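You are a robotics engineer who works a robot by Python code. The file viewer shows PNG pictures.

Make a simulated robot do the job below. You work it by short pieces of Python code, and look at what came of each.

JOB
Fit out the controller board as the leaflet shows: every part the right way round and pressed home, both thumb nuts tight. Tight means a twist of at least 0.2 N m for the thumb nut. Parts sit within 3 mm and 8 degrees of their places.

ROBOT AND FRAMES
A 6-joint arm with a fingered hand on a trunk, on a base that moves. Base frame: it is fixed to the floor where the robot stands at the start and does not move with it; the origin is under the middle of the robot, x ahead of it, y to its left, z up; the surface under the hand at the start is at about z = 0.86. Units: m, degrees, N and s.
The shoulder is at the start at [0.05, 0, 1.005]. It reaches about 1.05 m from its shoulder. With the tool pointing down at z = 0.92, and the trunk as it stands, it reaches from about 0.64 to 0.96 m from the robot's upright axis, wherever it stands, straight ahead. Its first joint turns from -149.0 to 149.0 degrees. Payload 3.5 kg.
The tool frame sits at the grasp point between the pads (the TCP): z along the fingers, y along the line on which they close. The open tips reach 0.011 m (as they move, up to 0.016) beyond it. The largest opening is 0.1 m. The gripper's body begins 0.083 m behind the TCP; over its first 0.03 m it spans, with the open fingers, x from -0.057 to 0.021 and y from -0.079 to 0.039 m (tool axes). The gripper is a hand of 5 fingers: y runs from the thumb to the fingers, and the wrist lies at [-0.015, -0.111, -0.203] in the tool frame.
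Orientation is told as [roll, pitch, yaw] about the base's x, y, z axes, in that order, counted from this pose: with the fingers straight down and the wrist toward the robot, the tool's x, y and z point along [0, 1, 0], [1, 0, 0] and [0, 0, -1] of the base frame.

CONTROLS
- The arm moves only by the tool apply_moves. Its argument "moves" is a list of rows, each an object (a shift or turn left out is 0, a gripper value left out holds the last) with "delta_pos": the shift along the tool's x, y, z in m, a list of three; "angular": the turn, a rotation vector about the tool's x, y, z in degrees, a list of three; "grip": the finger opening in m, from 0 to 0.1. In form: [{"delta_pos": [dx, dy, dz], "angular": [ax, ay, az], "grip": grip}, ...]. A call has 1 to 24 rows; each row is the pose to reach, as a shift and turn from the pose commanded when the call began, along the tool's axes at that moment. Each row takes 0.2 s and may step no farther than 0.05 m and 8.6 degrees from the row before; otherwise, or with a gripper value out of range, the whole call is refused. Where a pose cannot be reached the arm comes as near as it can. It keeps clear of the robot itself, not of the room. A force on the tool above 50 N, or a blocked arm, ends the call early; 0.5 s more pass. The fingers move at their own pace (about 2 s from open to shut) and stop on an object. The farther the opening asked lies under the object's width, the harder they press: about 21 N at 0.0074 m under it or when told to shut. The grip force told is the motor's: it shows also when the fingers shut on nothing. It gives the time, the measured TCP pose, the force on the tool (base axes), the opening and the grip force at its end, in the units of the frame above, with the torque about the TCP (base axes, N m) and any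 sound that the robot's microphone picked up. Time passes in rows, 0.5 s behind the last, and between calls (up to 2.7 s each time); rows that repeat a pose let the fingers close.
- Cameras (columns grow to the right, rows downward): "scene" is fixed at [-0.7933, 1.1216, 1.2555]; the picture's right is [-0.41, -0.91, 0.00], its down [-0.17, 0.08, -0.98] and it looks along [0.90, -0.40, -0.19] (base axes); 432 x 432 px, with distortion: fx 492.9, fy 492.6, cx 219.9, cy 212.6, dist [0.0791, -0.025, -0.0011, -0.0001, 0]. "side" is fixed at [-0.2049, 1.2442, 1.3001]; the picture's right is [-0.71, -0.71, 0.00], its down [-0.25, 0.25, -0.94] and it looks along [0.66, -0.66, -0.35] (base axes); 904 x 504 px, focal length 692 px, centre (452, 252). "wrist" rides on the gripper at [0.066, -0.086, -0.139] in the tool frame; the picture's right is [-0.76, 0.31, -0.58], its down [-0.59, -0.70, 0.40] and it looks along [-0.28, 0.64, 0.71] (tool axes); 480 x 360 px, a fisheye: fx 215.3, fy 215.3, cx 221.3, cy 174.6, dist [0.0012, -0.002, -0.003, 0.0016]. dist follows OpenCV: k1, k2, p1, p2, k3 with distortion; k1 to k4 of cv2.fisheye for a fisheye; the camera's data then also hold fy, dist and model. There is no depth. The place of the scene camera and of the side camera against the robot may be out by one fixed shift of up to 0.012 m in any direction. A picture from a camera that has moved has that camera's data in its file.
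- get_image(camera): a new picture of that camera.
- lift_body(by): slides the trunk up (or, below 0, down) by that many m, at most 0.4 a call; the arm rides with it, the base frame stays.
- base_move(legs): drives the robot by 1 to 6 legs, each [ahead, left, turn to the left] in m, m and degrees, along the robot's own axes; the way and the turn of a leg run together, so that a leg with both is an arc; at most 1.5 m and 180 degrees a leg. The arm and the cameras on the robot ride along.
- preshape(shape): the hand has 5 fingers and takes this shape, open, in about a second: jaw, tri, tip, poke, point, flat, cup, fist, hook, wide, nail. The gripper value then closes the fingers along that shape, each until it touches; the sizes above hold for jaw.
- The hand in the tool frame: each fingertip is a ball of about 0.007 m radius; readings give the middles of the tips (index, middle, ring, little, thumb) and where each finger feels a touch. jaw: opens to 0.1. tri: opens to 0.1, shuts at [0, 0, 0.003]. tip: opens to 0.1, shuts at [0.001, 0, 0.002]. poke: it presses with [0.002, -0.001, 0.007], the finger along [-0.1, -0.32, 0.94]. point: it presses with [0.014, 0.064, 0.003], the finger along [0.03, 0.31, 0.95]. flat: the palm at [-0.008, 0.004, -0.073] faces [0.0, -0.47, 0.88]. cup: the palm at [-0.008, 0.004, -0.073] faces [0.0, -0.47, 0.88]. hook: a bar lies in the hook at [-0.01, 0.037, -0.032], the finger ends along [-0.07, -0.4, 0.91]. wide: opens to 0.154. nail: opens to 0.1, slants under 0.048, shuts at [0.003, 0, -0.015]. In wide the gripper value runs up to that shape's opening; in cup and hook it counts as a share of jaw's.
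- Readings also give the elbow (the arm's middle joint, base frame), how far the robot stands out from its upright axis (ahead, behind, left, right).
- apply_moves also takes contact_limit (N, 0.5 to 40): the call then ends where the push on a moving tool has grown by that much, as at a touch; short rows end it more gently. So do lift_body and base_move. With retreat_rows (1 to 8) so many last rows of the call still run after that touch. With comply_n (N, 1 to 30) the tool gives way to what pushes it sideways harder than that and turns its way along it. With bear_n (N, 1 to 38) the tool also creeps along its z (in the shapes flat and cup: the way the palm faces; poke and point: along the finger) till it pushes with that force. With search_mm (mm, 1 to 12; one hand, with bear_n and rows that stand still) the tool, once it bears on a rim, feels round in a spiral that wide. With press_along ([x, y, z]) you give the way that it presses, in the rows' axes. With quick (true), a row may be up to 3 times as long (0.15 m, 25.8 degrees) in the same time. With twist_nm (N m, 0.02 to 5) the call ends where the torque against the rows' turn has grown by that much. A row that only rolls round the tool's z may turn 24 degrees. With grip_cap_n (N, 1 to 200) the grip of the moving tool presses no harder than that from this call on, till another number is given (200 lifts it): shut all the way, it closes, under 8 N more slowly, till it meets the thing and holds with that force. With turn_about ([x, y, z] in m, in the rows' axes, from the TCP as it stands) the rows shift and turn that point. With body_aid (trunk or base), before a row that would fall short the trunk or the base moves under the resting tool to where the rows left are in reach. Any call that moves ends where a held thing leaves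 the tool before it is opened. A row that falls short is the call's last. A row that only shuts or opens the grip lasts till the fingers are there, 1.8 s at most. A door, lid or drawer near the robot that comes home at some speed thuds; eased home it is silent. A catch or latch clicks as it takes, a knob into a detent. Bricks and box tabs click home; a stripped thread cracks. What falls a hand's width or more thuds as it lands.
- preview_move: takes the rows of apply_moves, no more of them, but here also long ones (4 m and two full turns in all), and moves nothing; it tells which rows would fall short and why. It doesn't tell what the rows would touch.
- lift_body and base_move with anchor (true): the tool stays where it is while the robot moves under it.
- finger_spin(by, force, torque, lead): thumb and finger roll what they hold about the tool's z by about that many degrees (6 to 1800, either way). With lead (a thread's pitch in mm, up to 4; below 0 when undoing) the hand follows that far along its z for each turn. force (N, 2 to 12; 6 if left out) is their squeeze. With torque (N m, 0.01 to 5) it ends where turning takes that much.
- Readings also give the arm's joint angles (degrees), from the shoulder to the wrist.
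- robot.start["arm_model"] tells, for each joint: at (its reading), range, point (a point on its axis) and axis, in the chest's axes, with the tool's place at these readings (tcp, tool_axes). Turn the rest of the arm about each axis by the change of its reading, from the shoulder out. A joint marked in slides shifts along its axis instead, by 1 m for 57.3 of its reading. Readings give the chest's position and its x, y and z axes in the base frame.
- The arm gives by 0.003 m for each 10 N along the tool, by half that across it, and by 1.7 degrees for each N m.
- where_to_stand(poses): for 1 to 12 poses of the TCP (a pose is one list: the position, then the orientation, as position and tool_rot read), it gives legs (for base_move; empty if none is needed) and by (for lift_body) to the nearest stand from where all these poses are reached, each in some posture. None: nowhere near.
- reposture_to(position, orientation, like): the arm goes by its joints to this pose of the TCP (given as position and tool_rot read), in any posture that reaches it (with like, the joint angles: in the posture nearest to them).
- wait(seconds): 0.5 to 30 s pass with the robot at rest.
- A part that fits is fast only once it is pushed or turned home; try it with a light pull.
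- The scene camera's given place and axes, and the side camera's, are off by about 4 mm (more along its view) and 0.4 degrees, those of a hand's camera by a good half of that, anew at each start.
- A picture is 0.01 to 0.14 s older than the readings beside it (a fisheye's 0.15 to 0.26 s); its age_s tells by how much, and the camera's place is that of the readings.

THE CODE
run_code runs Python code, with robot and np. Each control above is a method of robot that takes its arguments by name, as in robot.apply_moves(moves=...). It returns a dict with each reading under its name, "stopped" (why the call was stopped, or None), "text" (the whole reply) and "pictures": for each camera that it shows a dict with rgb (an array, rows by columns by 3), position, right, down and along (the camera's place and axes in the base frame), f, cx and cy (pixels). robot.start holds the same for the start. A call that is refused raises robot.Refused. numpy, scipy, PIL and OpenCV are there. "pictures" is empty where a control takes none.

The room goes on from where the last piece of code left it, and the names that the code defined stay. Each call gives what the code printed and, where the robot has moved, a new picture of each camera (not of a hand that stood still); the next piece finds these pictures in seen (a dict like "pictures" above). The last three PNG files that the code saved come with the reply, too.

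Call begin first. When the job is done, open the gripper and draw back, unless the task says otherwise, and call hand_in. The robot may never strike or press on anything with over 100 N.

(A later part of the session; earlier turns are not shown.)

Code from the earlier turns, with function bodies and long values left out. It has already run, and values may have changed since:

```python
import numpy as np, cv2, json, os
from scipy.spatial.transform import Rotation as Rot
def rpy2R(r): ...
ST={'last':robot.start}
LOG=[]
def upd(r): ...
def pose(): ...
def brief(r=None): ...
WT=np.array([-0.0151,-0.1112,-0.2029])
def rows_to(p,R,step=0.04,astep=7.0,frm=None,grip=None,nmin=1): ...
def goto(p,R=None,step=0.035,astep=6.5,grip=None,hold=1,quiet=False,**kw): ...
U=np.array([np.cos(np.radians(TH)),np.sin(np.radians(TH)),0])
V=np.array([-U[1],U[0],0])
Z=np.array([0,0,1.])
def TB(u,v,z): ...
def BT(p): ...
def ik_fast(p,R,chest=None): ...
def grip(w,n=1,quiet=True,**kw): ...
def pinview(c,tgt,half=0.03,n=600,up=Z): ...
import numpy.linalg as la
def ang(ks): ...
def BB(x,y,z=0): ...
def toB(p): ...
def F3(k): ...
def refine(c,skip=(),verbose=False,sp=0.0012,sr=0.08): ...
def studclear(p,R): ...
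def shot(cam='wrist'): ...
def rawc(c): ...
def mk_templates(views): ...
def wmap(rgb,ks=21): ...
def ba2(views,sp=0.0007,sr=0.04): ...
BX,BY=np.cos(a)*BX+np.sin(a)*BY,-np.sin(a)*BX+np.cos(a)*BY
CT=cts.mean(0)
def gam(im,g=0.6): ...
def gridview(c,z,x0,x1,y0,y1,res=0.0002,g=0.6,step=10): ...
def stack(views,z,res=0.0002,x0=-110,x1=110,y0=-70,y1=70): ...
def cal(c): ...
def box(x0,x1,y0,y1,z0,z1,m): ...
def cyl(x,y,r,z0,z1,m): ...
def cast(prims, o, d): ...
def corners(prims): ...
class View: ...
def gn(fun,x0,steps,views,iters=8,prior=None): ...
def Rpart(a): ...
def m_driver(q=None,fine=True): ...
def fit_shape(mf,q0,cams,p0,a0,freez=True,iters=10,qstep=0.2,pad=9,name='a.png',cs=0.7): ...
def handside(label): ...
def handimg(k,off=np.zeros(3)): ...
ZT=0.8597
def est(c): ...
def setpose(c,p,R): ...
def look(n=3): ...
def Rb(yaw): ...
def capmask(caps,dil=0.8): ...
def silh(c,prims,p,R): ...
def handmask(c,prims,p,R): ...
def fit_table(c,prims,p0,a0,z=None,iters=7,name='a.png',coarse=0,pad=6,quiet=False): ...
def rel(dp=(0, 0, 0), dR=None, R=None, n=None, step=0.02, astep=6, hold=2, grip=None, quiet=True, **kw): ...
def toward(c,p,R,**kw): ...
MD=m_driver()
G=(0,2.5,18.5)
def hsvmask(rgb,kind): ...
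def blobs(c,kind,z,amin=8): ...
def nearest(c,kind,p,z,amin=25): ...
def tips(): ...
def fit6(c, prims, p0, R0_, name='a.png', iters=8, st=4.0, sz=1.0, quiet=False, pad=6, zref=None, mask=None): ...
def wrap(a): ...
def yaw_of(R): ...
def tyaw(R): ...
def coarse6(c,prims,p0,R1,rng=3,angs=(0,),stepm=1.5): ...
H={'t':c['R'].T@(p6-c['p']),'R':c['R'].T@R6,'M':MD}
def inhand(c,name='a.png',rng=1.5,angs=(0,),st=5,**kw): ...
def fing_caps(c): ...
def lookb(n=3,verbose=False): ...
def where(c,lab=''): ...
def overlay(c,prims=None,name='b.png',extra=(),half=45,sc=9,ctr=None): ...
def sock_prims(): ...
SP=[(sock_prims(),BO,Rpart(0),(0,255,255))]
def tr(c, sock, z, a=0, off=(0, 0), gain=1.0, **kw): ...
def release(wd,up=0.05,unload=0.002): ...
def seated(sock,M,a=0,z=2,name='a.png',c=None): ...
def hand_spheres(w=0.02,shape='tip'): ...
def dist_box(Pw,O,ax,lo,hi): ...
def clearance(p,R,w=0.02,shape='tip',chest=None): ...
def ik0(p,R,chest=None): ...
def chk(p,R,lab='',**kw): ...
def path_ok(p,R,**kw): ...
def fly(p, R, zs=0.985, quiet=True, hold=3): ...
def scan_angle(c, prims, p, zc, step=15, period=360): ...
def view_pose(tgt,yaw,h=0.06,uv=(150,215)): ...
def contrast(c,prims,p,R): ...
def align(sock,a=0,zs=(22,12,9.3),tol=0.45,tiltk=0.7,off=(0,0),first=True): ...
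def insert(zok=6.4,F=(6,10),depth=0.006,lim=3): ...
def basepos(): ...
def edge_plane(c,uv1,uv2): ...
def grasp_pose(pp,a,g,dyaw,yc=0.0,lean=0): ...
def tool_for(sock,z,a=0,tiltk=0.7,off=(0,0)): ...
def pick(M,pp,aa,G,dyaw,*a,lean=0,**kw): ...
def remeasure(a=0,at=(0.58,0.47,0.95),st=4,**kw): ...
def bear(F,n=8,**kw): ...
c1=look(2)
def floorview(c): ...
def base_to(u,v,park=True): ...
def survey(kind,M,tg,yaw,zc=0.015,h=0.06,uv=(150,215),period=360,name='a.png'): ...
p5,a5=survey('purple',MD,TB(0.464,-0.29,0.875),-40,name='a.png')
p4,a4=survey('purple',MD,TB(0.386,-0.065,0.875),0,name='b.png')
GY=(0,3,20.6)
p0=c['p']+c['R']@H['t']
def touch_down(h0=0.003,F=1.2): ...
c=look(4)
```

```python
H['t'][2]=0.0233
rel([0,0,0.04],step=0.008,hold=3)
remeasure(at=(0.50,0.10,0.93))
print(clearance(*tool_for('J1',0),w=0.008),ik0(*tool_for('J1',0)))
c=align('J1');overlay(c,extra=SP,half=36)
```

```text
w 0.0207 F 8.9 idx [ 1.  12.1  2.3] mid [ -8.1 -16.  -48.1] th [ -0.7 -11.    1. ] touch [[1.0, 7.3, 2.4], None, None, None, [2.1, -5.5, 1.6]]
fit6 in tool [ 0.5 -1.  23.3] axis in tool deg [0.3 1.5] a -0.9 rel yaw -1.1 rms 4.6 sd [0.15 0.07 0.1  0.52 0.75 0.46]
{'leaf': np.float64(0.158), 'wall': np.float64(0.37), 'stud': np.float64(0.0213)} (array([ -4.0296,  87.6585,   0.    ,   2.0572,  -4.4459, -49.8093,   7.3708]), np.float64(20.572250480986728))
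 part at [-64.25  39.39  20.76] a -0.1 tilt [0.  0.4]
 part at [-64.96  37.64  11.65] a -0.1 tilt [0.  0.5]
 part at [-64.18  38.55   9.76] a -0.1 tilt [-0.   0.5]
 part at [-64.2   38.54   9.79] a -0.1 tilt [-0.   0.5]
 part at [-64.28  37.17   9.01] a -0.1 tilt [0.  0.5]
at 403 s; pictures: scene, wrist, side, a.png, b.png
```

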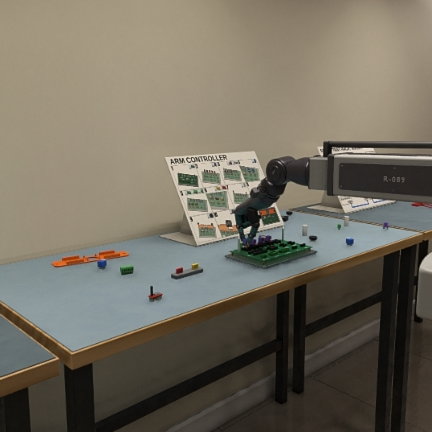

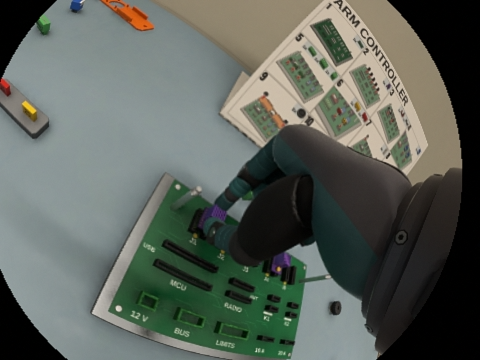

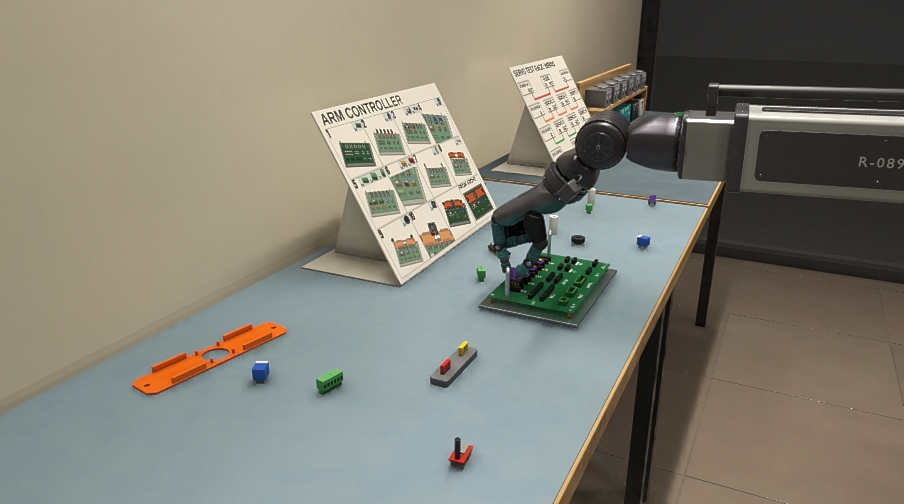

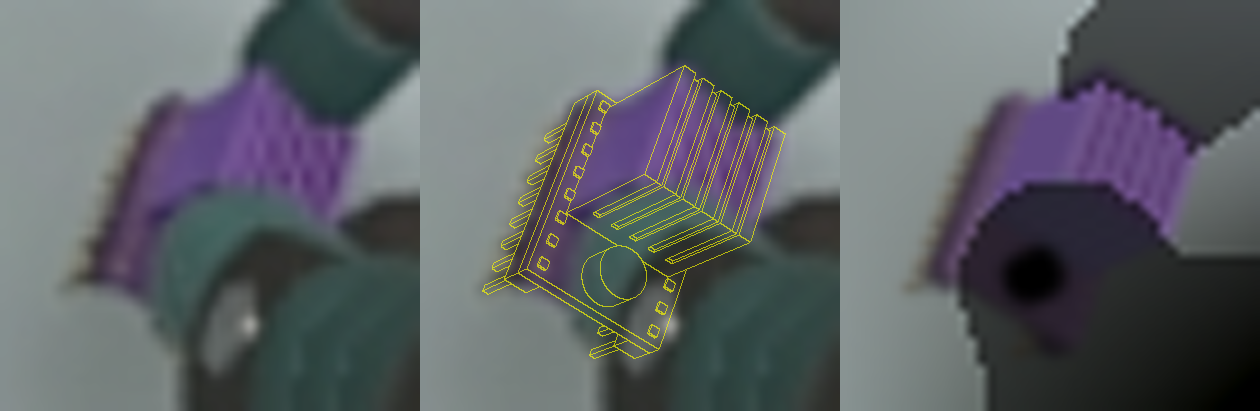

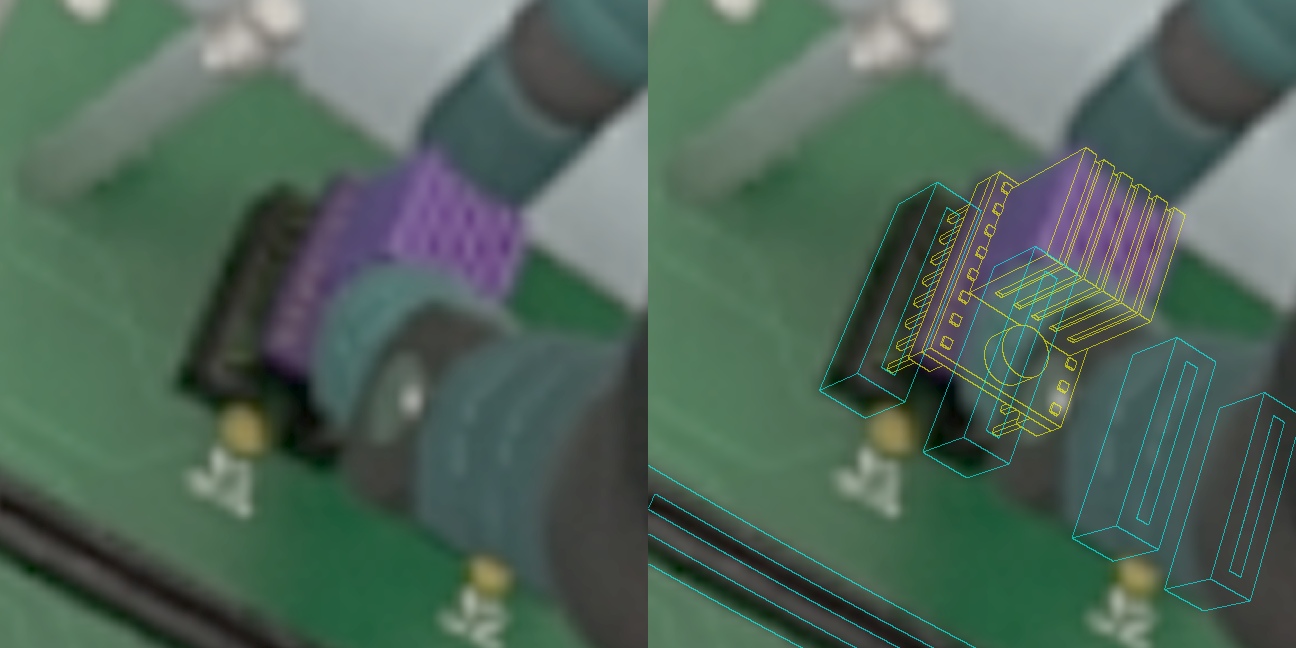

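```python
def meanF(r): return np.array(r.get('mean force',r['wrist_force']))
def insert(zok=7.0,F=(6,7,8,9),Fend=10,depth=0.006,lim=3,half=36):
    r=rel([0,0,-depth],step=0.001,hold=3,contact_limit=lim)
    c=lookb();q=where(c,'after touch')
    if q[2]>zok:
        overlay(c,extra=SP,half=half);print('NOT IN');return False
    snap='heard' in r['text']
    for f in F:
        if snap: break
        r=bear(f,10);snap='heard' in r['text'];c=lookb();q=where(c,'bear %g'%f)
        if not snap:
            r=upd(robot.wait(seconds=0.8));fl=meanF(r)*[1,1,0];print('  side force',BT(fl).round(1))
            if la.norm(fl)>1.2: rel(fl/la.norm(fl)*min(0.001,0.00028*la.norm(fl)),hold=2)
    if snap: r=bear(Fend,8);c=lookb();q=where(c,'end')
    overlay(c,extra=SP,half=half)
    return snap
rel(0.0009*BY+0.0002*BX,hold=3);c=lookb();where(c)
ok=insert()
if ok:
    release(0.021);c=seated('J1',MD)
```

```text
part at [-64.29  37.86   9.01] a -0.0 tilt [0.  0.5]
time_s=405.7 position=[0.4063, 0.4969, 0.9103] tool_rot=[0.2, -1.0, 17.5] wrist_force=[0.0, -0.1, 1.0] ft_torque=[0.01, -0.03, -0.04] width=0.0207 grasp_force=7.7 joint angles=[-3.8, 88.4, 0.0, 2.2, -4.0, -50.7, 7.1] STOPPED:stopped in row 5: the force on the tool changed by as much as was asked; the commanded pose now lies on the row's line, as far along as the tool got | touch: [[0.0005, 0.0069, 0.0012], -, -, -, [0.0013, -0.0063, 0.0026]] | joints allow a turn about the tool's z of: [120.0, -140.0] | stopped in row 5: the force on the tool changed by as much as was asked; the commanded pose now lies on the row's line, as far along as the tool got
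after touch part at [-64.09  38.44   6.02] a -0.1 tilt [-0.   0.5]
time_s=407.8 position=[0.4054, 0.4973, 0.9052] tool_rot=[0.0, -1.1, 18.0] wrist_force=[-1.7, -1.8, 7.3] ft_torque=[-0.04, 0.04, 0.0] width=0.0206 grasp_force=7.6 joint angles=[-3.8, 87.8, 0.0, 2.2, -4.0, -49.9, 6.8] | mean force: [0.65, -1.16, 3.24] | touch: [[0.0009, 0.0076, 0.0026], -, -, -, [0.0002, -0.0086, 0.0054]] | joints allow a turn about the tool's z of: [120.0, -140.0] | heard: snap
bear 6 part at [-64.33  38.2    1.09] a 0.3 tilt [-0.1  0.4]
time_s=409.6 position=[0.405, 0.4973, 0.9049] tool_rot=[0.0, -1.1, 18.0] wrist_force=[-0.5, -2.5, 9.8] ft_torque=[0.0, 0.04, 0.0] width=0.0213 grasp_force=7.9 joint angles=[-3.8, 87.7, 0.0, 2.2, -4.0, -49.9, 6.8] | mean force: [-0.49, -2.0, 9.28] | touch: [[0.0018, 0.007, 0.0027], -, -, -, [-0.0008, -0.0076, 0.0072]] | joints allow a turn about the tool's z of: [120.0, -140.0]
end part at [-64.51  38.12   0.63] a 0.3 tilt [-0.1  0.4]
  w 0.0139 F 0.0 idx [ 0.7 13.   2.5] mid [ -8.1 -16.  -48.1] th [  0.  -11.7   1.5] touch [[1.4, 6.9, 3.1], None, None, None, [1.1, -7.8, 5.9]]
seated J1 z [2.] rms 6.1
at 414 s; pictures: scene, wrist, side, b.png, a.png
```

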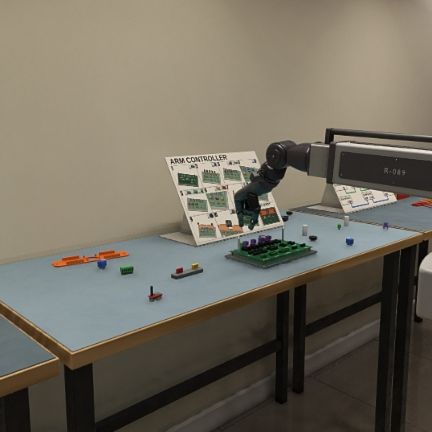

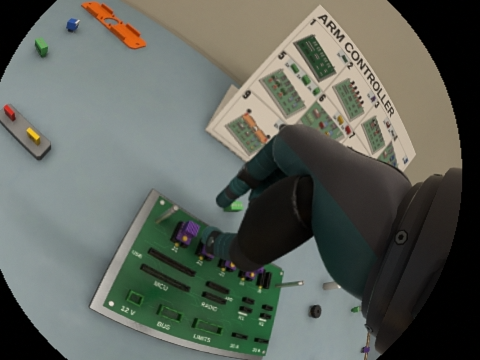

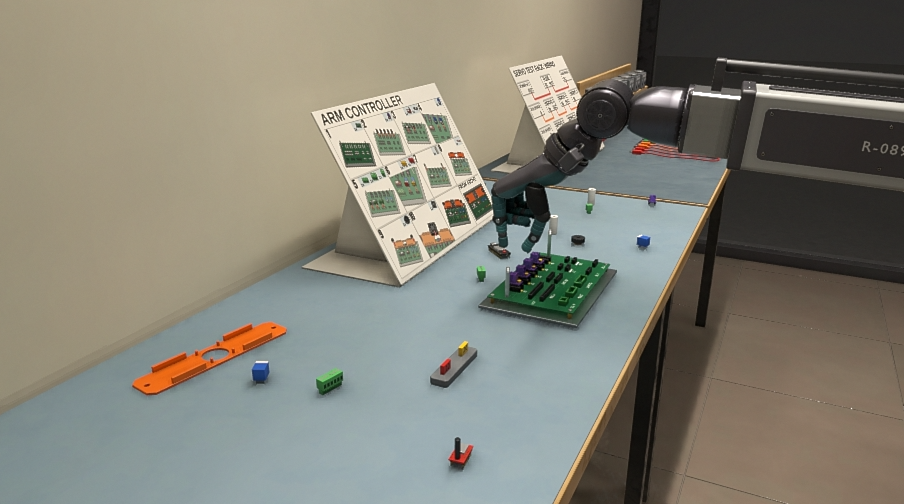

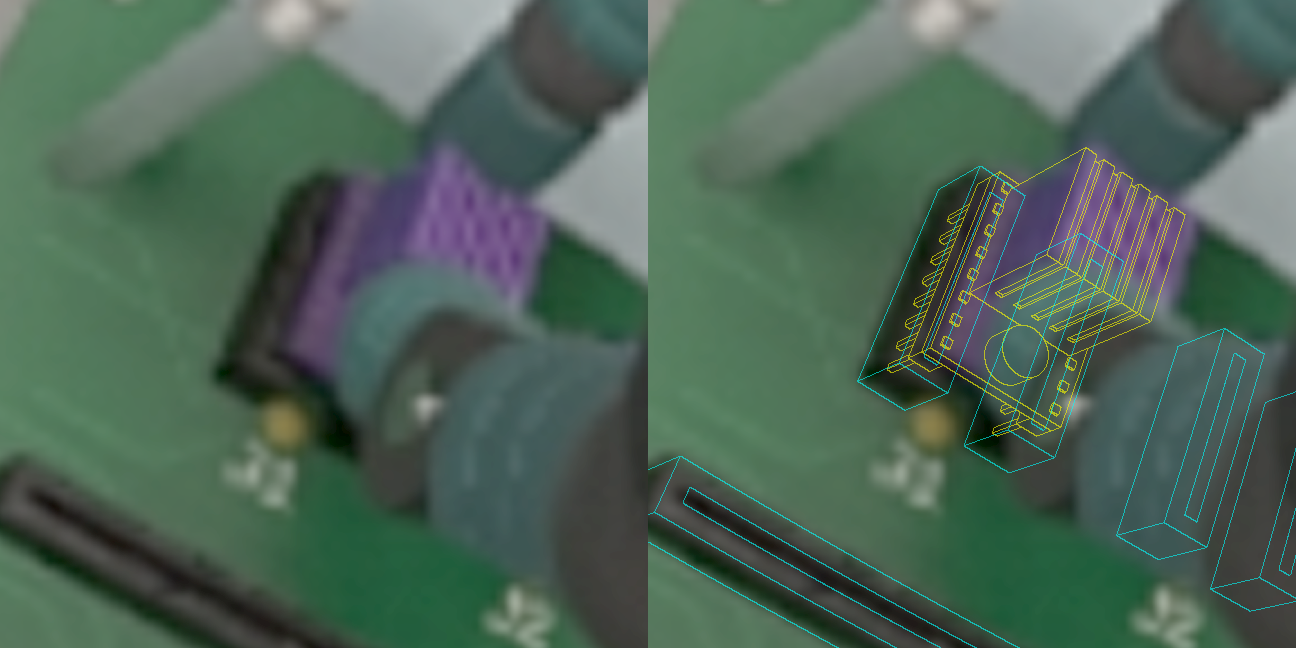

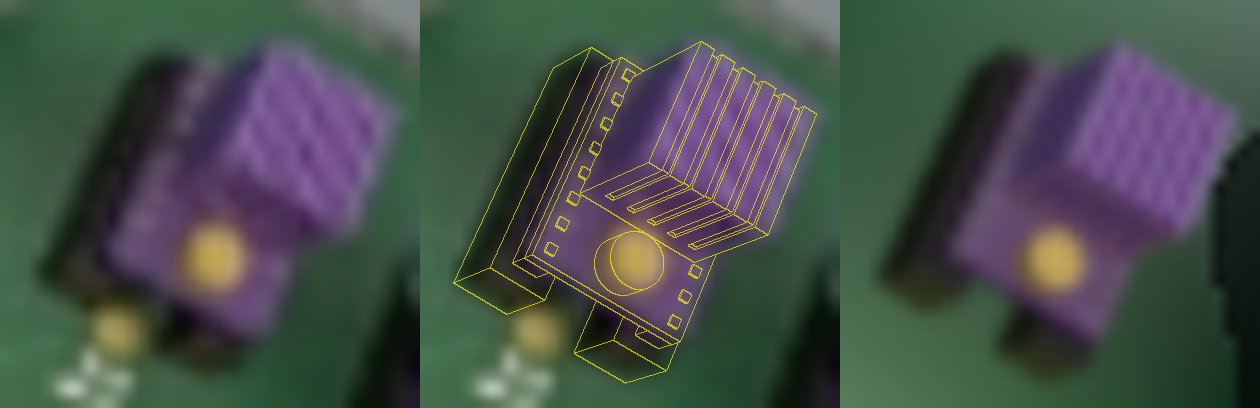

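```python
def release(wd,up=0.05,unload=0.002):
    if unload: rel([0,0,unload],hold=1)
    grip(wd,2);upd(robot.wait(seconds=1.0));tips()
    r=rel([0,0,0.012],step=0.004,hold=1,contact_limit=5)
    if not r['stopped']: r=rel([0,0,up-0.012],step=0.015,hold=3)
    return r
for v_ in(-0.2,-0.3,-0.4): chk(*grasp_pose(p5,a5,GY,0),lab=str(v_),chest=TB(-0.125,v_,1.125))
base_to(-0.125,-0.32)
pick(MD,p5,a5,GY,0,0.025,0.004,closesteps=[0.012,0.004])
```

```text
-0.2 tcp [ 0.461 -0.27   0.883] yaw 106 q [  17.   86.    0.    7.   32. -106. -119.] margin 9 {'leaf': np.float64(0.294), 'wall': np.float64(0.386), 'stud': np.float64(0.4052)}
-0.3 tcp [ 0.461 -0.27   0.883] yaw 106 q [   8.   86.    0.    6.   34. -101. -111.] margin 14 {'leaf': np.float64(0.294), 'wall': np.float64(0.386), 'stud': np.float64(0.4052)}
-0.4 tcp [ 0.461 -0.27   0.883] yaw 106 q [  -2.   86.    0.    6.   36.  -95. -103.] margin 20 {'leaf': np.float64(0.294), 'wall': np.float64(0.386), 'stud': np.float64(0.4052)}
base (array([-0.1355, -0.31  ]), 18.5) tcp [ 0.5384 -0.3218  1.0186]
 hover 0 [ 0.4604 -0.2739  0.8597] 108.3 contrast 76
 hover 1 [ 0.4587 -0.2734  0.8597] 108.7 contrast 77
 hover 2 [ 0.4588 -0.2717  0.8597] 109.4 contrast 72
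  err [ -35.9    9.8 -115.9] 44.8
 hover 3 [ 0.4596 -0.2723  0.8597] 109.0 contrast 81
  err [ -35.     9.5 -115.9] 44.4
  w 0.0037 F 0.1 idx [0.5 8.3 2.4] mid [ -9.3 -12.9 -33.6] th [ -0.1 -10.3   3.6] touch None
fit6 in tool [ 34.9   2.2 139.2] axis in tool deg [-0.1  0.2] a 108.9 rel yaw -44.4 rms 5.4 sd [0.1  0.11 0.11 0.58 0.53 0.5 ]
  w 0.0037 F 0.1 idx [0.5 8.3 2.4] mid [ -9.5 -12.5 -32.8] th [ -0.1 -10.3   3.6] touch None
fit6 in tool [ 34.9   2.2 139.2] axis in tool deg [-0.1  0.2] a 108.9 rel yaw -44.4 rms 5.5 sd [0.11 0.12 0.11 0.62 0.57 0.53]
at 433 s; pictures: scene, wrist, side, a.png, b.png, c.png
```

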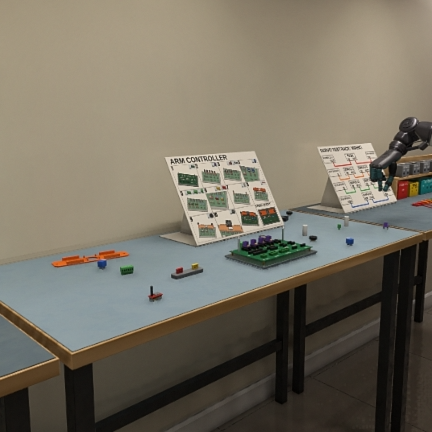

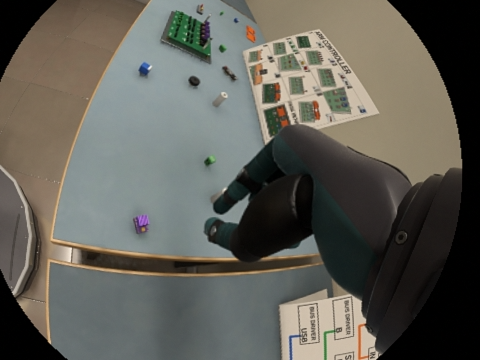

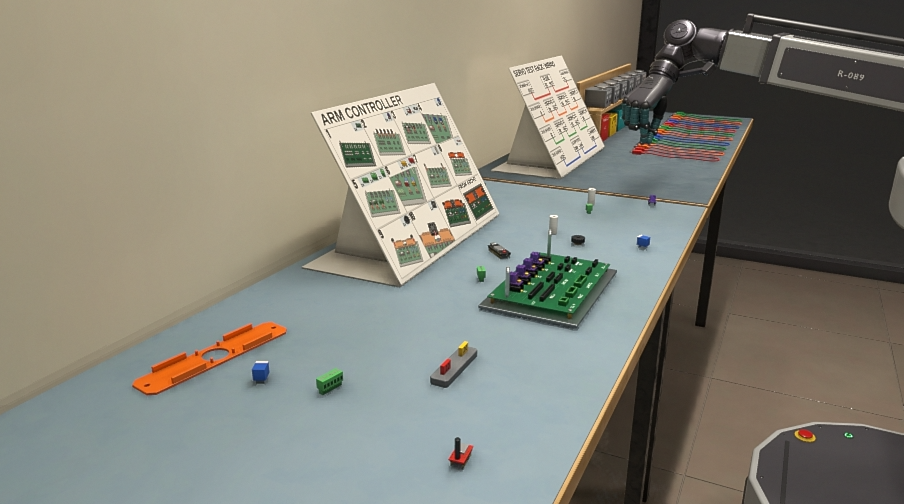

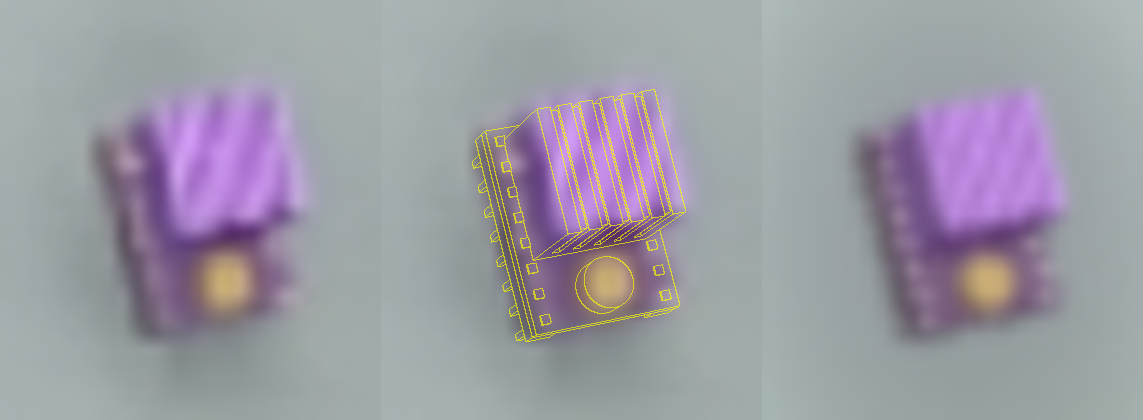

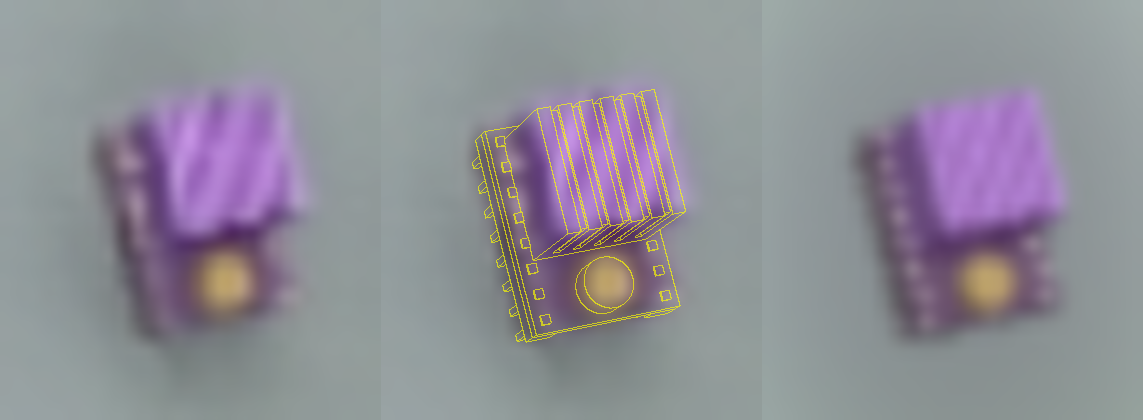

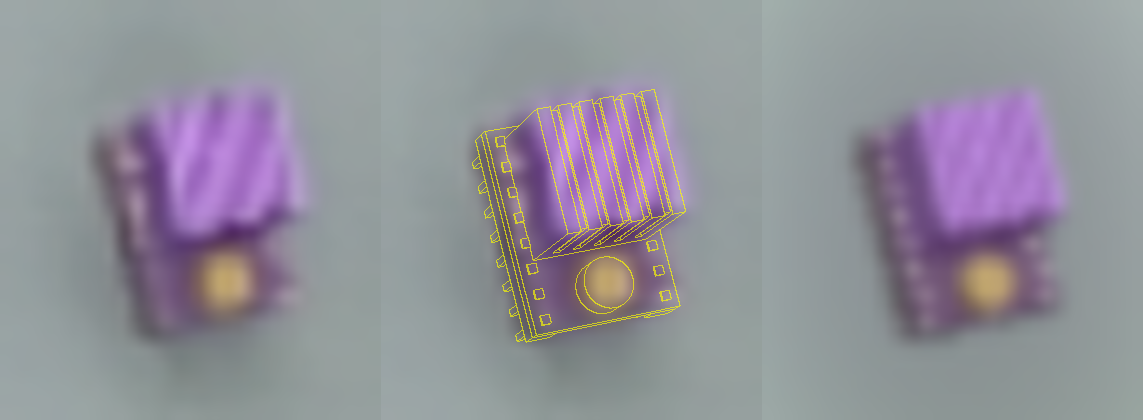

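```python
for l in LOG[-16:]: print(l['time_s'],BT(l['position']).round(3),l['tool_rot'],l['joint angles'],l['stopped'],[x for x in l['text'].split('\n') if not x.startswith(('time_s','position','tool_rot','wrist_force','ft_torque','width','grasp_force','shape','fingertips:','joint angles','elbow','trunk travel','robot x','stands out','chest','mean'))])
pg,Rg=grasp_pose(p5,109,GY,0)
print(robot.preview_move(moves=rows_to(pg,Rg))['text'])
```

```text
414.3 [0.544 0.341 0.954] [0.1, -1.1, 17.9] [-3.9, 93.2, 0.0, 2.2, -3.8, -55.3, 6.4] None ["joints allow a turn about the tool's z of: [110.0, -130.0]"]
415.2 [0.545 0.341 1.02 ] [0.1, -1.1, 17.9] [-3.9, 100.3, 0.0, 2.6, -3.5, -62.4, 5.9] None ["joints allow a turn about the tool's z of: [100.0, -60.0]"]
416.4 [0.533 0.287 1.021] [0.0, -0.1, 18.7] [2.5, 100.7, 0.0, 2.2, 1.4, -63.8, -2.2] None ["joints allow a turn about the tool's z of: [110.0, -60.0]"]
419.8 [ 0.538 -0.322  1.019] [0.0, 0.0, 17.8] [2.5, 100.7, 0.0, 2.2, 1.4, -63.8, -2.1] None []
420.4 [ 0.538 -0.322  1.019] [0.0, 0.0, 17.8] [2.5, 100.7, 0.0, 2.2, 1.4, -63.8, -2.1] None []
421.4 [ 0.538 -0.322  1.019] [0.0, 0.0, 17.8] [2.5, 100.7, 0.0, 2.2, 1.4, -63.8, -2.1] None ["joints allow a turn about the tool's z of: [110.0, -60.0]"]
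423.7 [ 0.491 -0.291  0.999] [-0.3, -0.2, 82.9] [9.0, 98.0, 0.0, 4.0, 35.4, -86.5, -72.2] None ["out of reach, approached as far as the arm can: row 11 (row 11: the arm would meet the robot's body; short by 0.004 m and 4.0 degrees)", "joints allow a turn about the tool's z of: [40.0, 0.0]"]
424.0 [ 0.491 -0.291  0.999] [-0.1, -0.2, 82.8] [9.0, 98.0, 0.0, 4.0, 35.4, -86.5, -72.0] None ["out of reach, approached as far as the arm can: row 1 (row 1: the arm would meet the robot's body; short by 0.012 m and 6.0 degrees)", "joints allow a turn about the tool's z of: [40.0, 0.0]"]
424.4 [ 0.49 -0.29  1.  ] [-0.2, -0.1, 83.4] [9.0, 97.9, 0.0, 4.0, 35.5, -86.7, -72.5] None ["out of reach, approached as far as the arm can: row 1 (row 1: the arm would meet the robot's body; short by 0.012 m and 5.0 degrees)", "joints allow a turn about the tool's z of: [40.0, 0.0]"]
424.8 [ 0.49  -0.29   0.999] [-0.2, -0.1, 83.4] [8.9, 97.9, 0.0, 4.0, 35.5, -86.7, -72.5] None ["out of reach, approached as far as the arm can: row 1 (row 1: the arm would meet the robot's body; short by 0.006 m and 2.0 degrees)", "joints allow a turn about the tool's z of: [40.0, 0.0]"]
425.1 [ 0.49  -0.29   0.999] [-0.2, -0.1, 83.4] [8.9, 97.9, 0.0, 4.0, 35.5, -86.7, -72.5] None ["out of reach, approached as far as the arm can: row 1 (row 1: the arm would meet the robot's body; short by 0.015 m and 6.0 degrees)", "joints allow a turn about the tool's z of: [40.0, 0.0]"]
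428.0 [ 0.49  -0.29   0.999] [-0.2, -0.1, 83.4] [8.9, 97.9, 0.0, 4.0, 35.5, -86.7, -72.5] None ["joints allow a turn about the tool's z of: [40.0, 0.0]"]
431.2 [ 0.49  -0.29   0.999] [-0.2, -0.1, 83.4] [8.9, 97.9, 0.0, 4.0, 35.5, -86.7, -72.5] None ["joints allow a turn about the tool's z of: [40.0, 0.0]"]
432.0 [ 0.49  -0.29   0.999] [-0.2, -0.1, 83.4] [8.9, 97.9, 0.0, 4.0, 35.5, -86.7, -72.5] None []
432.3 [ 0.49  -0.29   0.999] [-0.2, -0.1, 83.4] [8.9, 97.9, 0.0, 4.0, 35.5, -86.7, -72.5] None ["out of reach, approached as far as the arm can: row 1 (row 1: the arm would meet the robot's body; short by 0.003 m and 0.0 degrees)", "joints allow a turn about the tool's z of: [40.0, 0.0]"]
432.6 [ 0.49  -0.29   0.999] [-0.2, -0.1, 83.4] [8.9, 97.9, 0.0, 4.0, 35.5, -86.7, -72.5] None ["out of reach, approached as far as the arm can: row 1 (row 1: the arm would meet the robot's body; short by 0.009 m and 0.0 degrees)", "joints allow a turn about the tool's z of: [40.0, 0.0]"]
would fall short: row 1, 2, 3, 4, 5, 6, 7 (row 1: the arm would meet the robot's body; short by 0.017 m and 6.0 degrees; another posture of the arm reaches the last pose; with body_aid the robot looks for a place from which the rows are in reach)
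fingertips at the last pose, as now bent (base frame): [[0.517, -0.103, 0.881], [0.538, -0.113, 0.915], [0.553, -0.108, 0.924], [0.559, -0.102, 0.932], [0.529, -0.117, 0.88]]
at 433 s; pictures: scene, wrist, side
```

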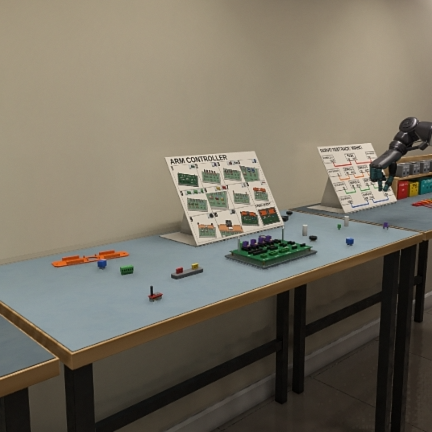

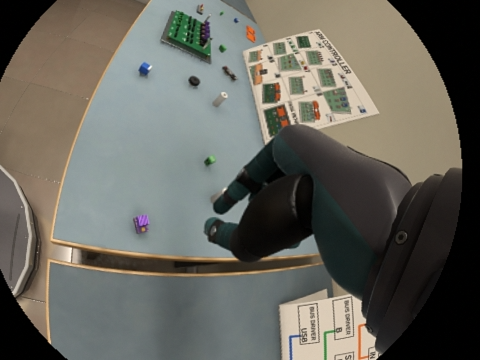

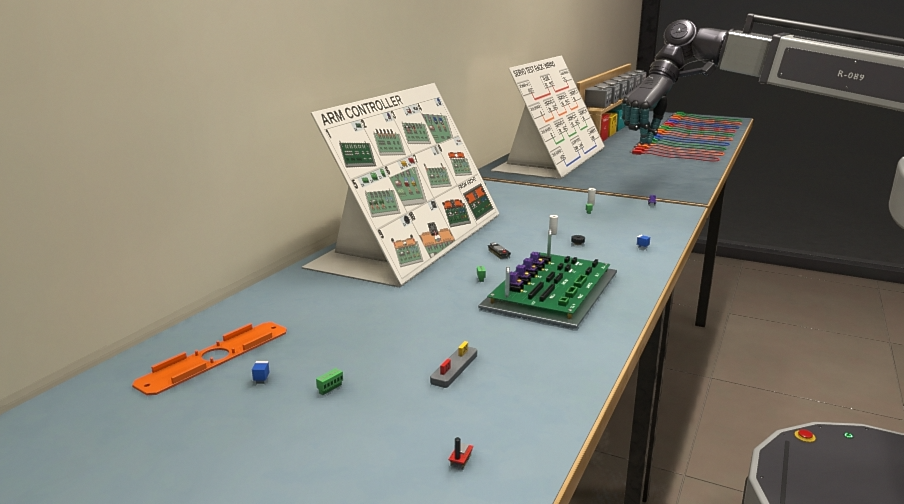

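```python
def camgap(p,R,chest=None):
    L,a,d,sh=ik_fast(p,R,chest);v=R@(CT-WT);s=-(v@d)
    return (la.norm(v+s*d) if s>0 else la.norm(v)),s,L
rows=[]
for l in LOG:
    if 'chest position' in l:
        g=camgap(np.array(l['position']),rpy2R(l['tool_rot']),np.array(l['chest position']));rows.append((round(g[0],4),round(g[1],3),round(g[2],3),l['time_s'],'out of reach' in l['text']))
rows.sort();seen_=set()
for r_ in rows:
    k=(round(r_[0],3),r_[4])
    if k not in seen_ and r_[0]<0.085: print(r_);seen_.add(k)
def upd(r):
    if r is not None and 'position' in r and r['position'] is not None:
        ST['last']=r
        LOG.append({k:v for k,v in r.items() if k not in('pictures',)})
        if 'out of reach' in r['text']:
            brief(r);raise RuntimeError('out of reach')
        if 'heard' in r['text']: print('   HEARD at',r['time_s'],[x for x in r['text'].split('\n') if 'heard' in x])
    return r
def chk(p,R,lab='',**kw):
    q,m=ik0(p,R,kw.get('chest'));print(lab,'tcp',BT(p).round(3),'yaw',round(tyaw(R)),'q',q.round(0),'margin',round(m),{k:float(v) for k,v in clearance(p,R,**kw).items()},'camgap',np.round(camgap(p,R,kw.get('chest'))[0],3))
for v_ in(-0.31,-0.5,-0.65):
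    for ly in(0,-15,-25):
        pg,Rg=grasp_pose(p5,109,GY,0,lean=(0,ly))
        chk(pg+0.05*Z,Rg,lab=str((v_,ly)),chest=TB(-0.135,v_,1.125))
```

```text
(np.float64(0.0688), np.float64(0.085), np.float64(0.685), 229.2, True)
(np.float64(0.0704), np.float64(0.084), np.float64(0.711), 61.0, False)
(np.float64(0.0712), np.float64(0.083), np.float64(0.685), 227.5, False)
(np.float64(0.0734), np.float64(0.082), np.float64(0.55), 424.4, True)
(np.float64(0.0735), np.float64(0.081), np.float64(0.549), 424.8, True)
(np.float64(0.0735), np.float64(0.081), np.float64(0.549), 428.0, False)
(np.float64(0.0752), np.float64(0.08), np.float64(0.648), 336.2, False)
(np.float64(0.0755), np.float64(0.08), np.float64(0.684), 226.2, False)
(np.float64(0.0766), np.float64(0.079), np.float64(0.685), 222.1, False)
(np.float64(0.084), np.float64(0.071), np.float64(0.636), 317.3, False)
(-0.31, 0) tcp [ 0.461 -0.27   0.933] yaw 109 q [   5.   91.    0.    7.   34. -105. -110.] margin 10 {'leaf': 0.309, 'wall': 0.381, 'stud': 0.4109} camgap 0.066
(-0.31, -15) tcp [ 0.46  -0.271  0.933] yaw 109 q [   8.   91.    0.    4.   39.  -96. -120.] margin 19 {'leaf': 0.325, 'wall': 0.432, 'stud': 0.4187} camgap 0.085
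(-0.31, -25) tcp [ 0.46  -0.271  0.933] yaw 109 q [   9.   90.    0.    2.   44.  -90. -128.] margin 23 {'leaf': 0.335, 'wall': 0.465, 'stud': 0.4243} camgap 0.096
(-0.5, 0) tcp [ 0.461 -0.27   0.933] yaw 109 q [-13.  91.   0.   7.  37. -95. -95.] margin 20 {'leaf': 0.309, 'wall': 0.381, 'stud': 0.4109} camgap 0.067
(-0.5, -15) tcp [ 0.46  -0.271  0.933] yaw 109 q [ -12.   91.    0.    4.   39.  -83. -104.] margin 32 {'leaf': 0.325, 'wall': 0.432, 'stud': 0.4187} camgap 0.087
(-0.5, -25) tcp [ 0.46  -0.271  0.933] yaw 109 q [ -12.   90.    0.    2.   42.  -75. -112.] margin 24 {'leaf': 0.335, 'wall': 0.465, 'stud': 0.4243} camgap 0.098
(-0.65, 0) tcp [ 0.461 -0.27   0.933] yaw 109 q [-26.  91.   0.  10.  37. -87. -84.] margin 28 {'leaf': 0.309, 'wall': 0.381, 'stud': 0.4109} camgap 0.074
(-0.65, -15) tcp [ 0.46  -0.271  0.933] yaw 109 q [-26.  91.   0.   7.  36. -75. -93.] margin 40 {'leaf': 0.325, 'wall': 0.432, 'stud': 0.4187} camgap 0.091
(-0.65, -25) tcp [ 0.46  -0.271  0.933] yaw 109 q [ -27.   90.    0.    5.   37.  -66. -100.] margin 48 {'leaf': 0.335, 'wall': 0.465, 'stud': 0.4243} camgap 0.101
at 433 s; pictures: none, as the robot has not moved
```

```python
def path_ok(p,R,**kw):
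    p0,Ra=pose();rv=Rot.from_matrix(R@Ra.T).as_rotvec();out=[]
    for t_ in np.linspace(0,1,15):
        pp_=p0+(p-p0)*t_;RR=Rot.from_rotvec(rv*t_).as_matrix()@Ra;cl=clearance(pp_,RR,**kw);L,a,d,sh=ik_fast(pp_,RR)
        out.append([cl['leaf'],cl['wall'],cl['stud'],L-0.483,0.805-L,(114-a)/1000,(camgap(pp_,RR)[0]-0.074) if t_>0.1 else 1])
    return np.min(out,0)
def pick(M,pp,aa,G,dyaw,wopen,wclose,cap=8,lean=0,z0=None,lift=0.04,hover=0.03,yc=0.0,closesteps=None,fly_=True,stop_before=False,ctmin=22,fitk={}):
    z0=ZT if z0 is None else z0
    pg,Rg=grasp_pose(pp,aa,G,dyaw,yc,lean)
    grip(wopen,1)
    if fly_: fly(pg+(hover+0.012)*Z,Rg)
    for k in range(4):
        c=look();p2,a2=fit_table(c,M,pp,aa,z=z0,coarse=2,name='a.png',quiet=True);ct=contrast(c,M,p2,Rpart(a2))
        print(' hover',k,BT(p2),round(a2,1),'contrast',round(ct))
        if ct<ctmin or la.norm(p2-pp)>0.006: raise RuntimeError('part not where expected')
        if fitk.get('round'): a2=aa
        pp,aa=p2,a2;pg,Rg=grasp_pose(pp,aa,G,dyaw,yc,lean)
        if k==0: toward(c,pg+hover*0.6*Z,Rg,hold=3,grip=wopen);continue
        if k==1:
            r=toward(c,pg,Rg,hold=3,step=0.006,contact_limit=4)
            if r['stopped']: raise RuntimeError('contact on the way down')
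            continue
        e=(pg-c['p'])*1000;ea=wrap(tyaw(Rg)-tyaw(c['R']));print('  err',e.round(1),round(ea,1))
        if np.abs(e).max()>4: raise RuntimeError('far off')
        if k==2 and (np.abs(e).max()>0.7 or abs(ea)>1.5): toward(c,pg,Rg,hold=3);continue
        break
    H.clear();H['Rn']=grasp_pose(np.zeros(3),0,G,dyaw,lean=lean)[1].T@Rpart(0)
    H.update(t=c['R'].T@(pp-c['p']),R=c['R'].T@Rpart(aa),M=M)
    if stop_before: return pp,aa
    for wd in (closesteps or [wclose]):
        grip(wd,2,grip_cap_n=cap)
    upd(robot.wait(seconds=0.8));tips()
    c=look();p1,R1=coarse6(c,M,pp,Rpart(aa),3,(-8,0,8),stepm=1.0)
    p6,R6=fit6(c,M,p1,R1,sz=0.1,name='b.png',zref=z0)
    H.update(t=c['R'].T@(p6-c['p']),R=c['R'].T@R6,M=M)
    if lift:
        rel([0,0,0.012],step=0.004,hold=0);rel([0,0,lift-0.012],step=0.012,hold=3);tips()
        c=look(4);inhand(c,name='c.png',rng=2)
    return pp,aa
p_,R_=pose()
goto(p_+0.02*U,Rb(40),quiet=True,hold=2)
pg,Rg=grasp_pose(p5,109,GY,0,lean=(0,-17))
Rm=Rb(55)@Rot.from_euler('y',-17,degrees=True).as_matrix()
print(path_ok(TB(0.53,-0.27,0.97),Rm));goto(TB(0.53,-0.27,0.97),Rm,quiet=True,hold=2)
print(path_ok(pg+0.06*Z,Rg));goto(pg+0.06*Z,Rg,hold=3)
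grip(0.025,1);upd(robot.wait(seconds=0.8))
pick(MD,p5,109,GY,0,0.025,0.004,closesteps=[0.012,0.004],lean=(0,-17),fly_=False)
```

```text
[0.288  0.382  0.4139 0.0312 0.2773 0.0403 0.0219]
[0.289  0.381  0.4146 0.0319 0.2627 0.0186 0.0116]
time_s=437.7 position=[0.5226, -0.1068, 0.9419] tool_rot=[-17.5, 0.1, 127.5] wrist_force=[-0.5, 0.2, -0.7] ft_torque=[-0.01, 0.01, 0.0] width=0.0037 grasp_force=0.0 joint angles=[8.1, 91.5, 0.0, 3.5, 40.4, -94.7, -120.8] | mean force: [-0.35, -0.19, 0.25] | joints allow a turn about the tool's z of: [30.0, -60.0]
 hover 0 [ 0.4593 -0.2733  0.8597] 109.7 contrast 81
 hover 1 [ 0.4597 -0.2736  0.8597] 109.2 contrast 63
 hover 2 [ 0.459  -0.2734  0.8597] 111.6 contrast 30
  err [ 0.9 -0.3  0.4] 2.1
 hover 3 [ 0.4588 -0.2734  0.8597] 109.2 contrast 33
  err [-0.1 -0.5  0.8] -2.4
  w 0.0173 F 8.1 idx [ 0.8 13.3  3.4] mid [ -7.3 -15.2 -48.1] th [-0.1 -8.9  2. ] touch [[0.7, 8.2, 3.1], None, None, None, [-0.2, -3.8, 1.4]]
fit6 in tool [ 8.4 -1.1 21.4] axis in tool deg [-17.3   0.3] a 109.7 rel yaw 1.8 rms 3.4 sd [0.06 0.14 0.08 0.66 0.43 0.5 ]
  w 0.0172 F 7.8 idx [ 0.8 13.3  3.4] mid [ -7.3 -15.2 -48.1] th [-0.1 -8.9  2. ] touch [[1.2, 7.8, 2.5], None, None, None, [0.6, -3.8, 2.0]]
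fit6 in tool [ 8.1 -0.8 21.5] axis in tool deg [-17.7   2.6] a 110.3 rel yaw 1.2 rms 2.7 sd [0.03 0.07 0.05 0.29 0.25 0.23]
at 449 s; pictures: scene, wrist, side, a.png, b.png, c.png
```

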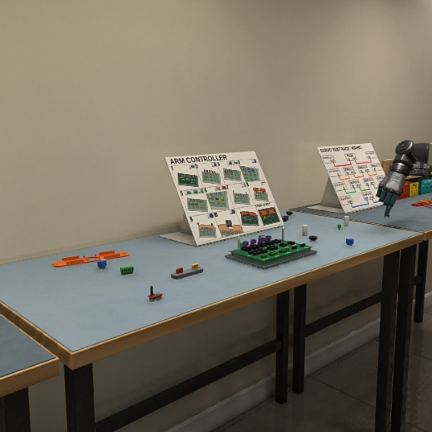

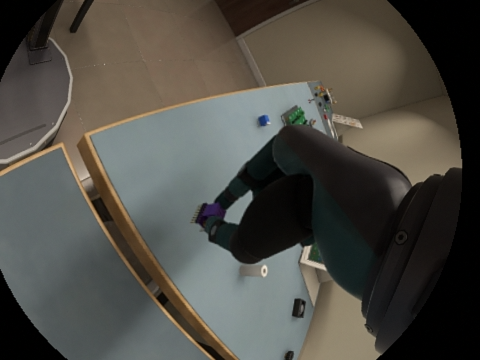

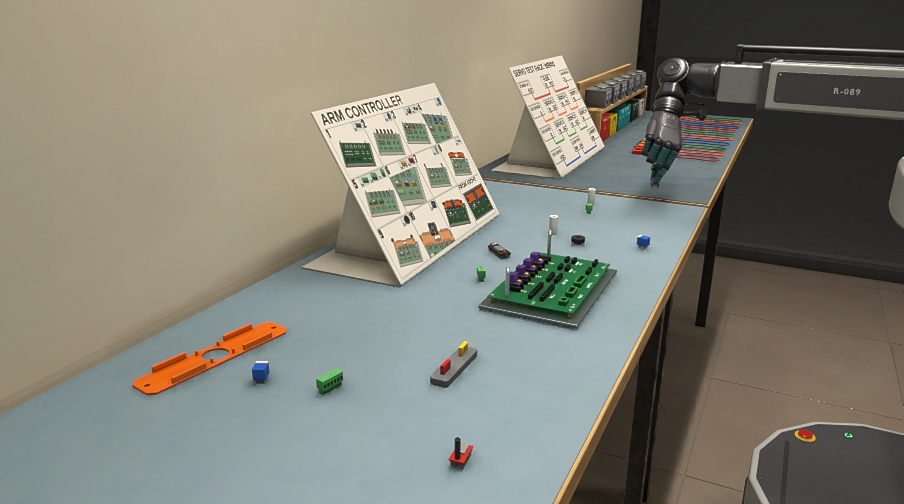

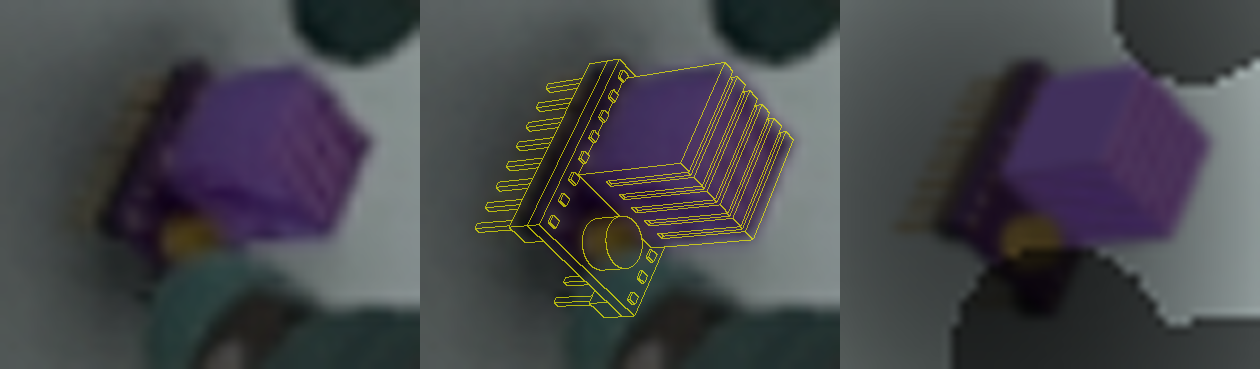

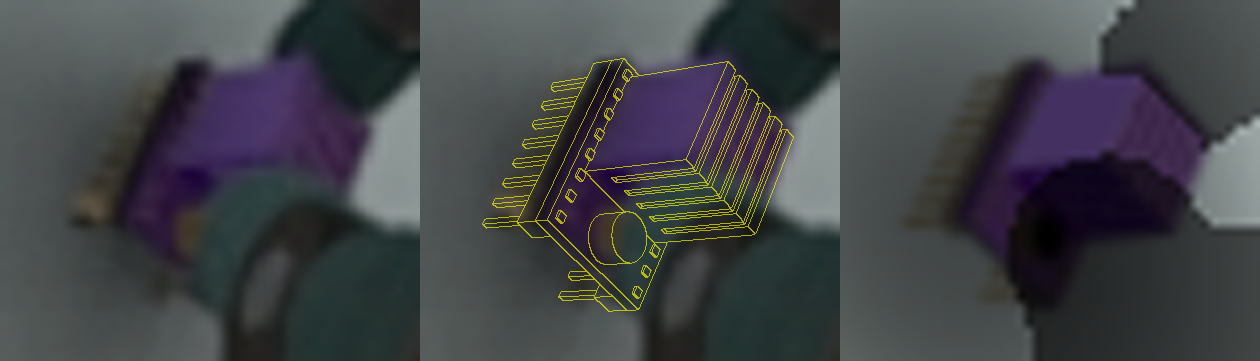

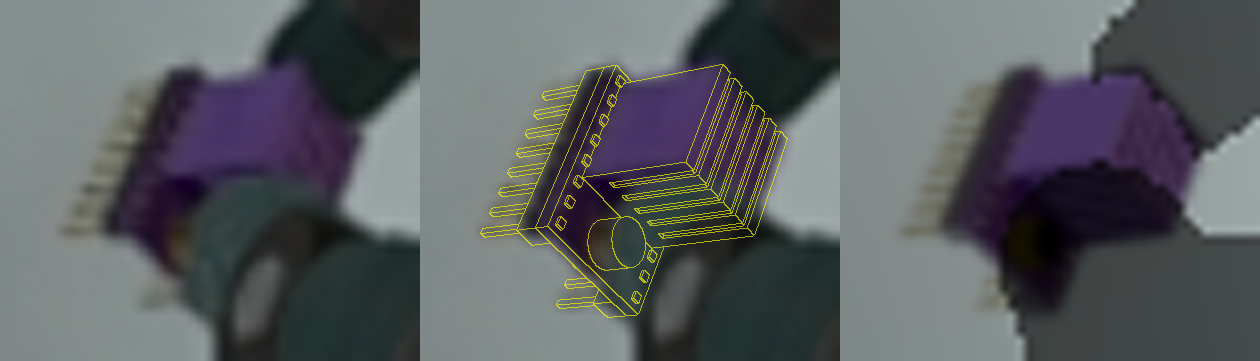

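```python
def Rl(yaw,ly): return Rb(yaw)@Rot.from_euler('y',ly,degrees=True).as_matrix()
def park(ly=0,z=1.02):
    b,_=basepos();fly(TB(b[0]+0.68,b[1],z),Rl(0,ly),zs=0.985)
goto(pose()[0]+0.03*Z+0.03*U,quiet=True,hold=2)
park(-17);base_to(-0.13,0.02,park=False)
remeasure(at=(0.50,0.10,0.93))
chk(*tool_for('J5',0),w=0.008)
c=align('J5',off=(0,0.3));overlay(c,extra=SP,half=36)
```

```text
base (array([-0.1222,  0.0233]), 18.4) tcp [0.5502 0.0168 1.018 ]
Traceback (most recent call last):
  File "code70", line 7, in <module>
    remeasure(at=(0.50,0.10,0.93))
    ~~~~~~~~~^^^^^^^^^^^^^^^^^^^^^
  File "code55", line 5, in remeasure
    fly(TB(*at),Rt);tips();c=look(6);inhand(c,st=st,name='a.png',**kw);return c
    ~~~^^^^^^^^^^^^
  File "code44", line 55, in fly
    if ok[:3].min()<0.008 or ok[3:].min()<-0.002: raise RuntimeError('path not clear %s'%ok)
                                                  ^^^^^^^^^^^^^^^^^^^^^^^^^^^^^^^^^^^^^^^^^^
RuntimeError: path not clear [ 0.193   0.362   0.095  -0.0031  0.2811  0.0503  0.0357]
at 458 s; pictures: scene, wrist, side
```

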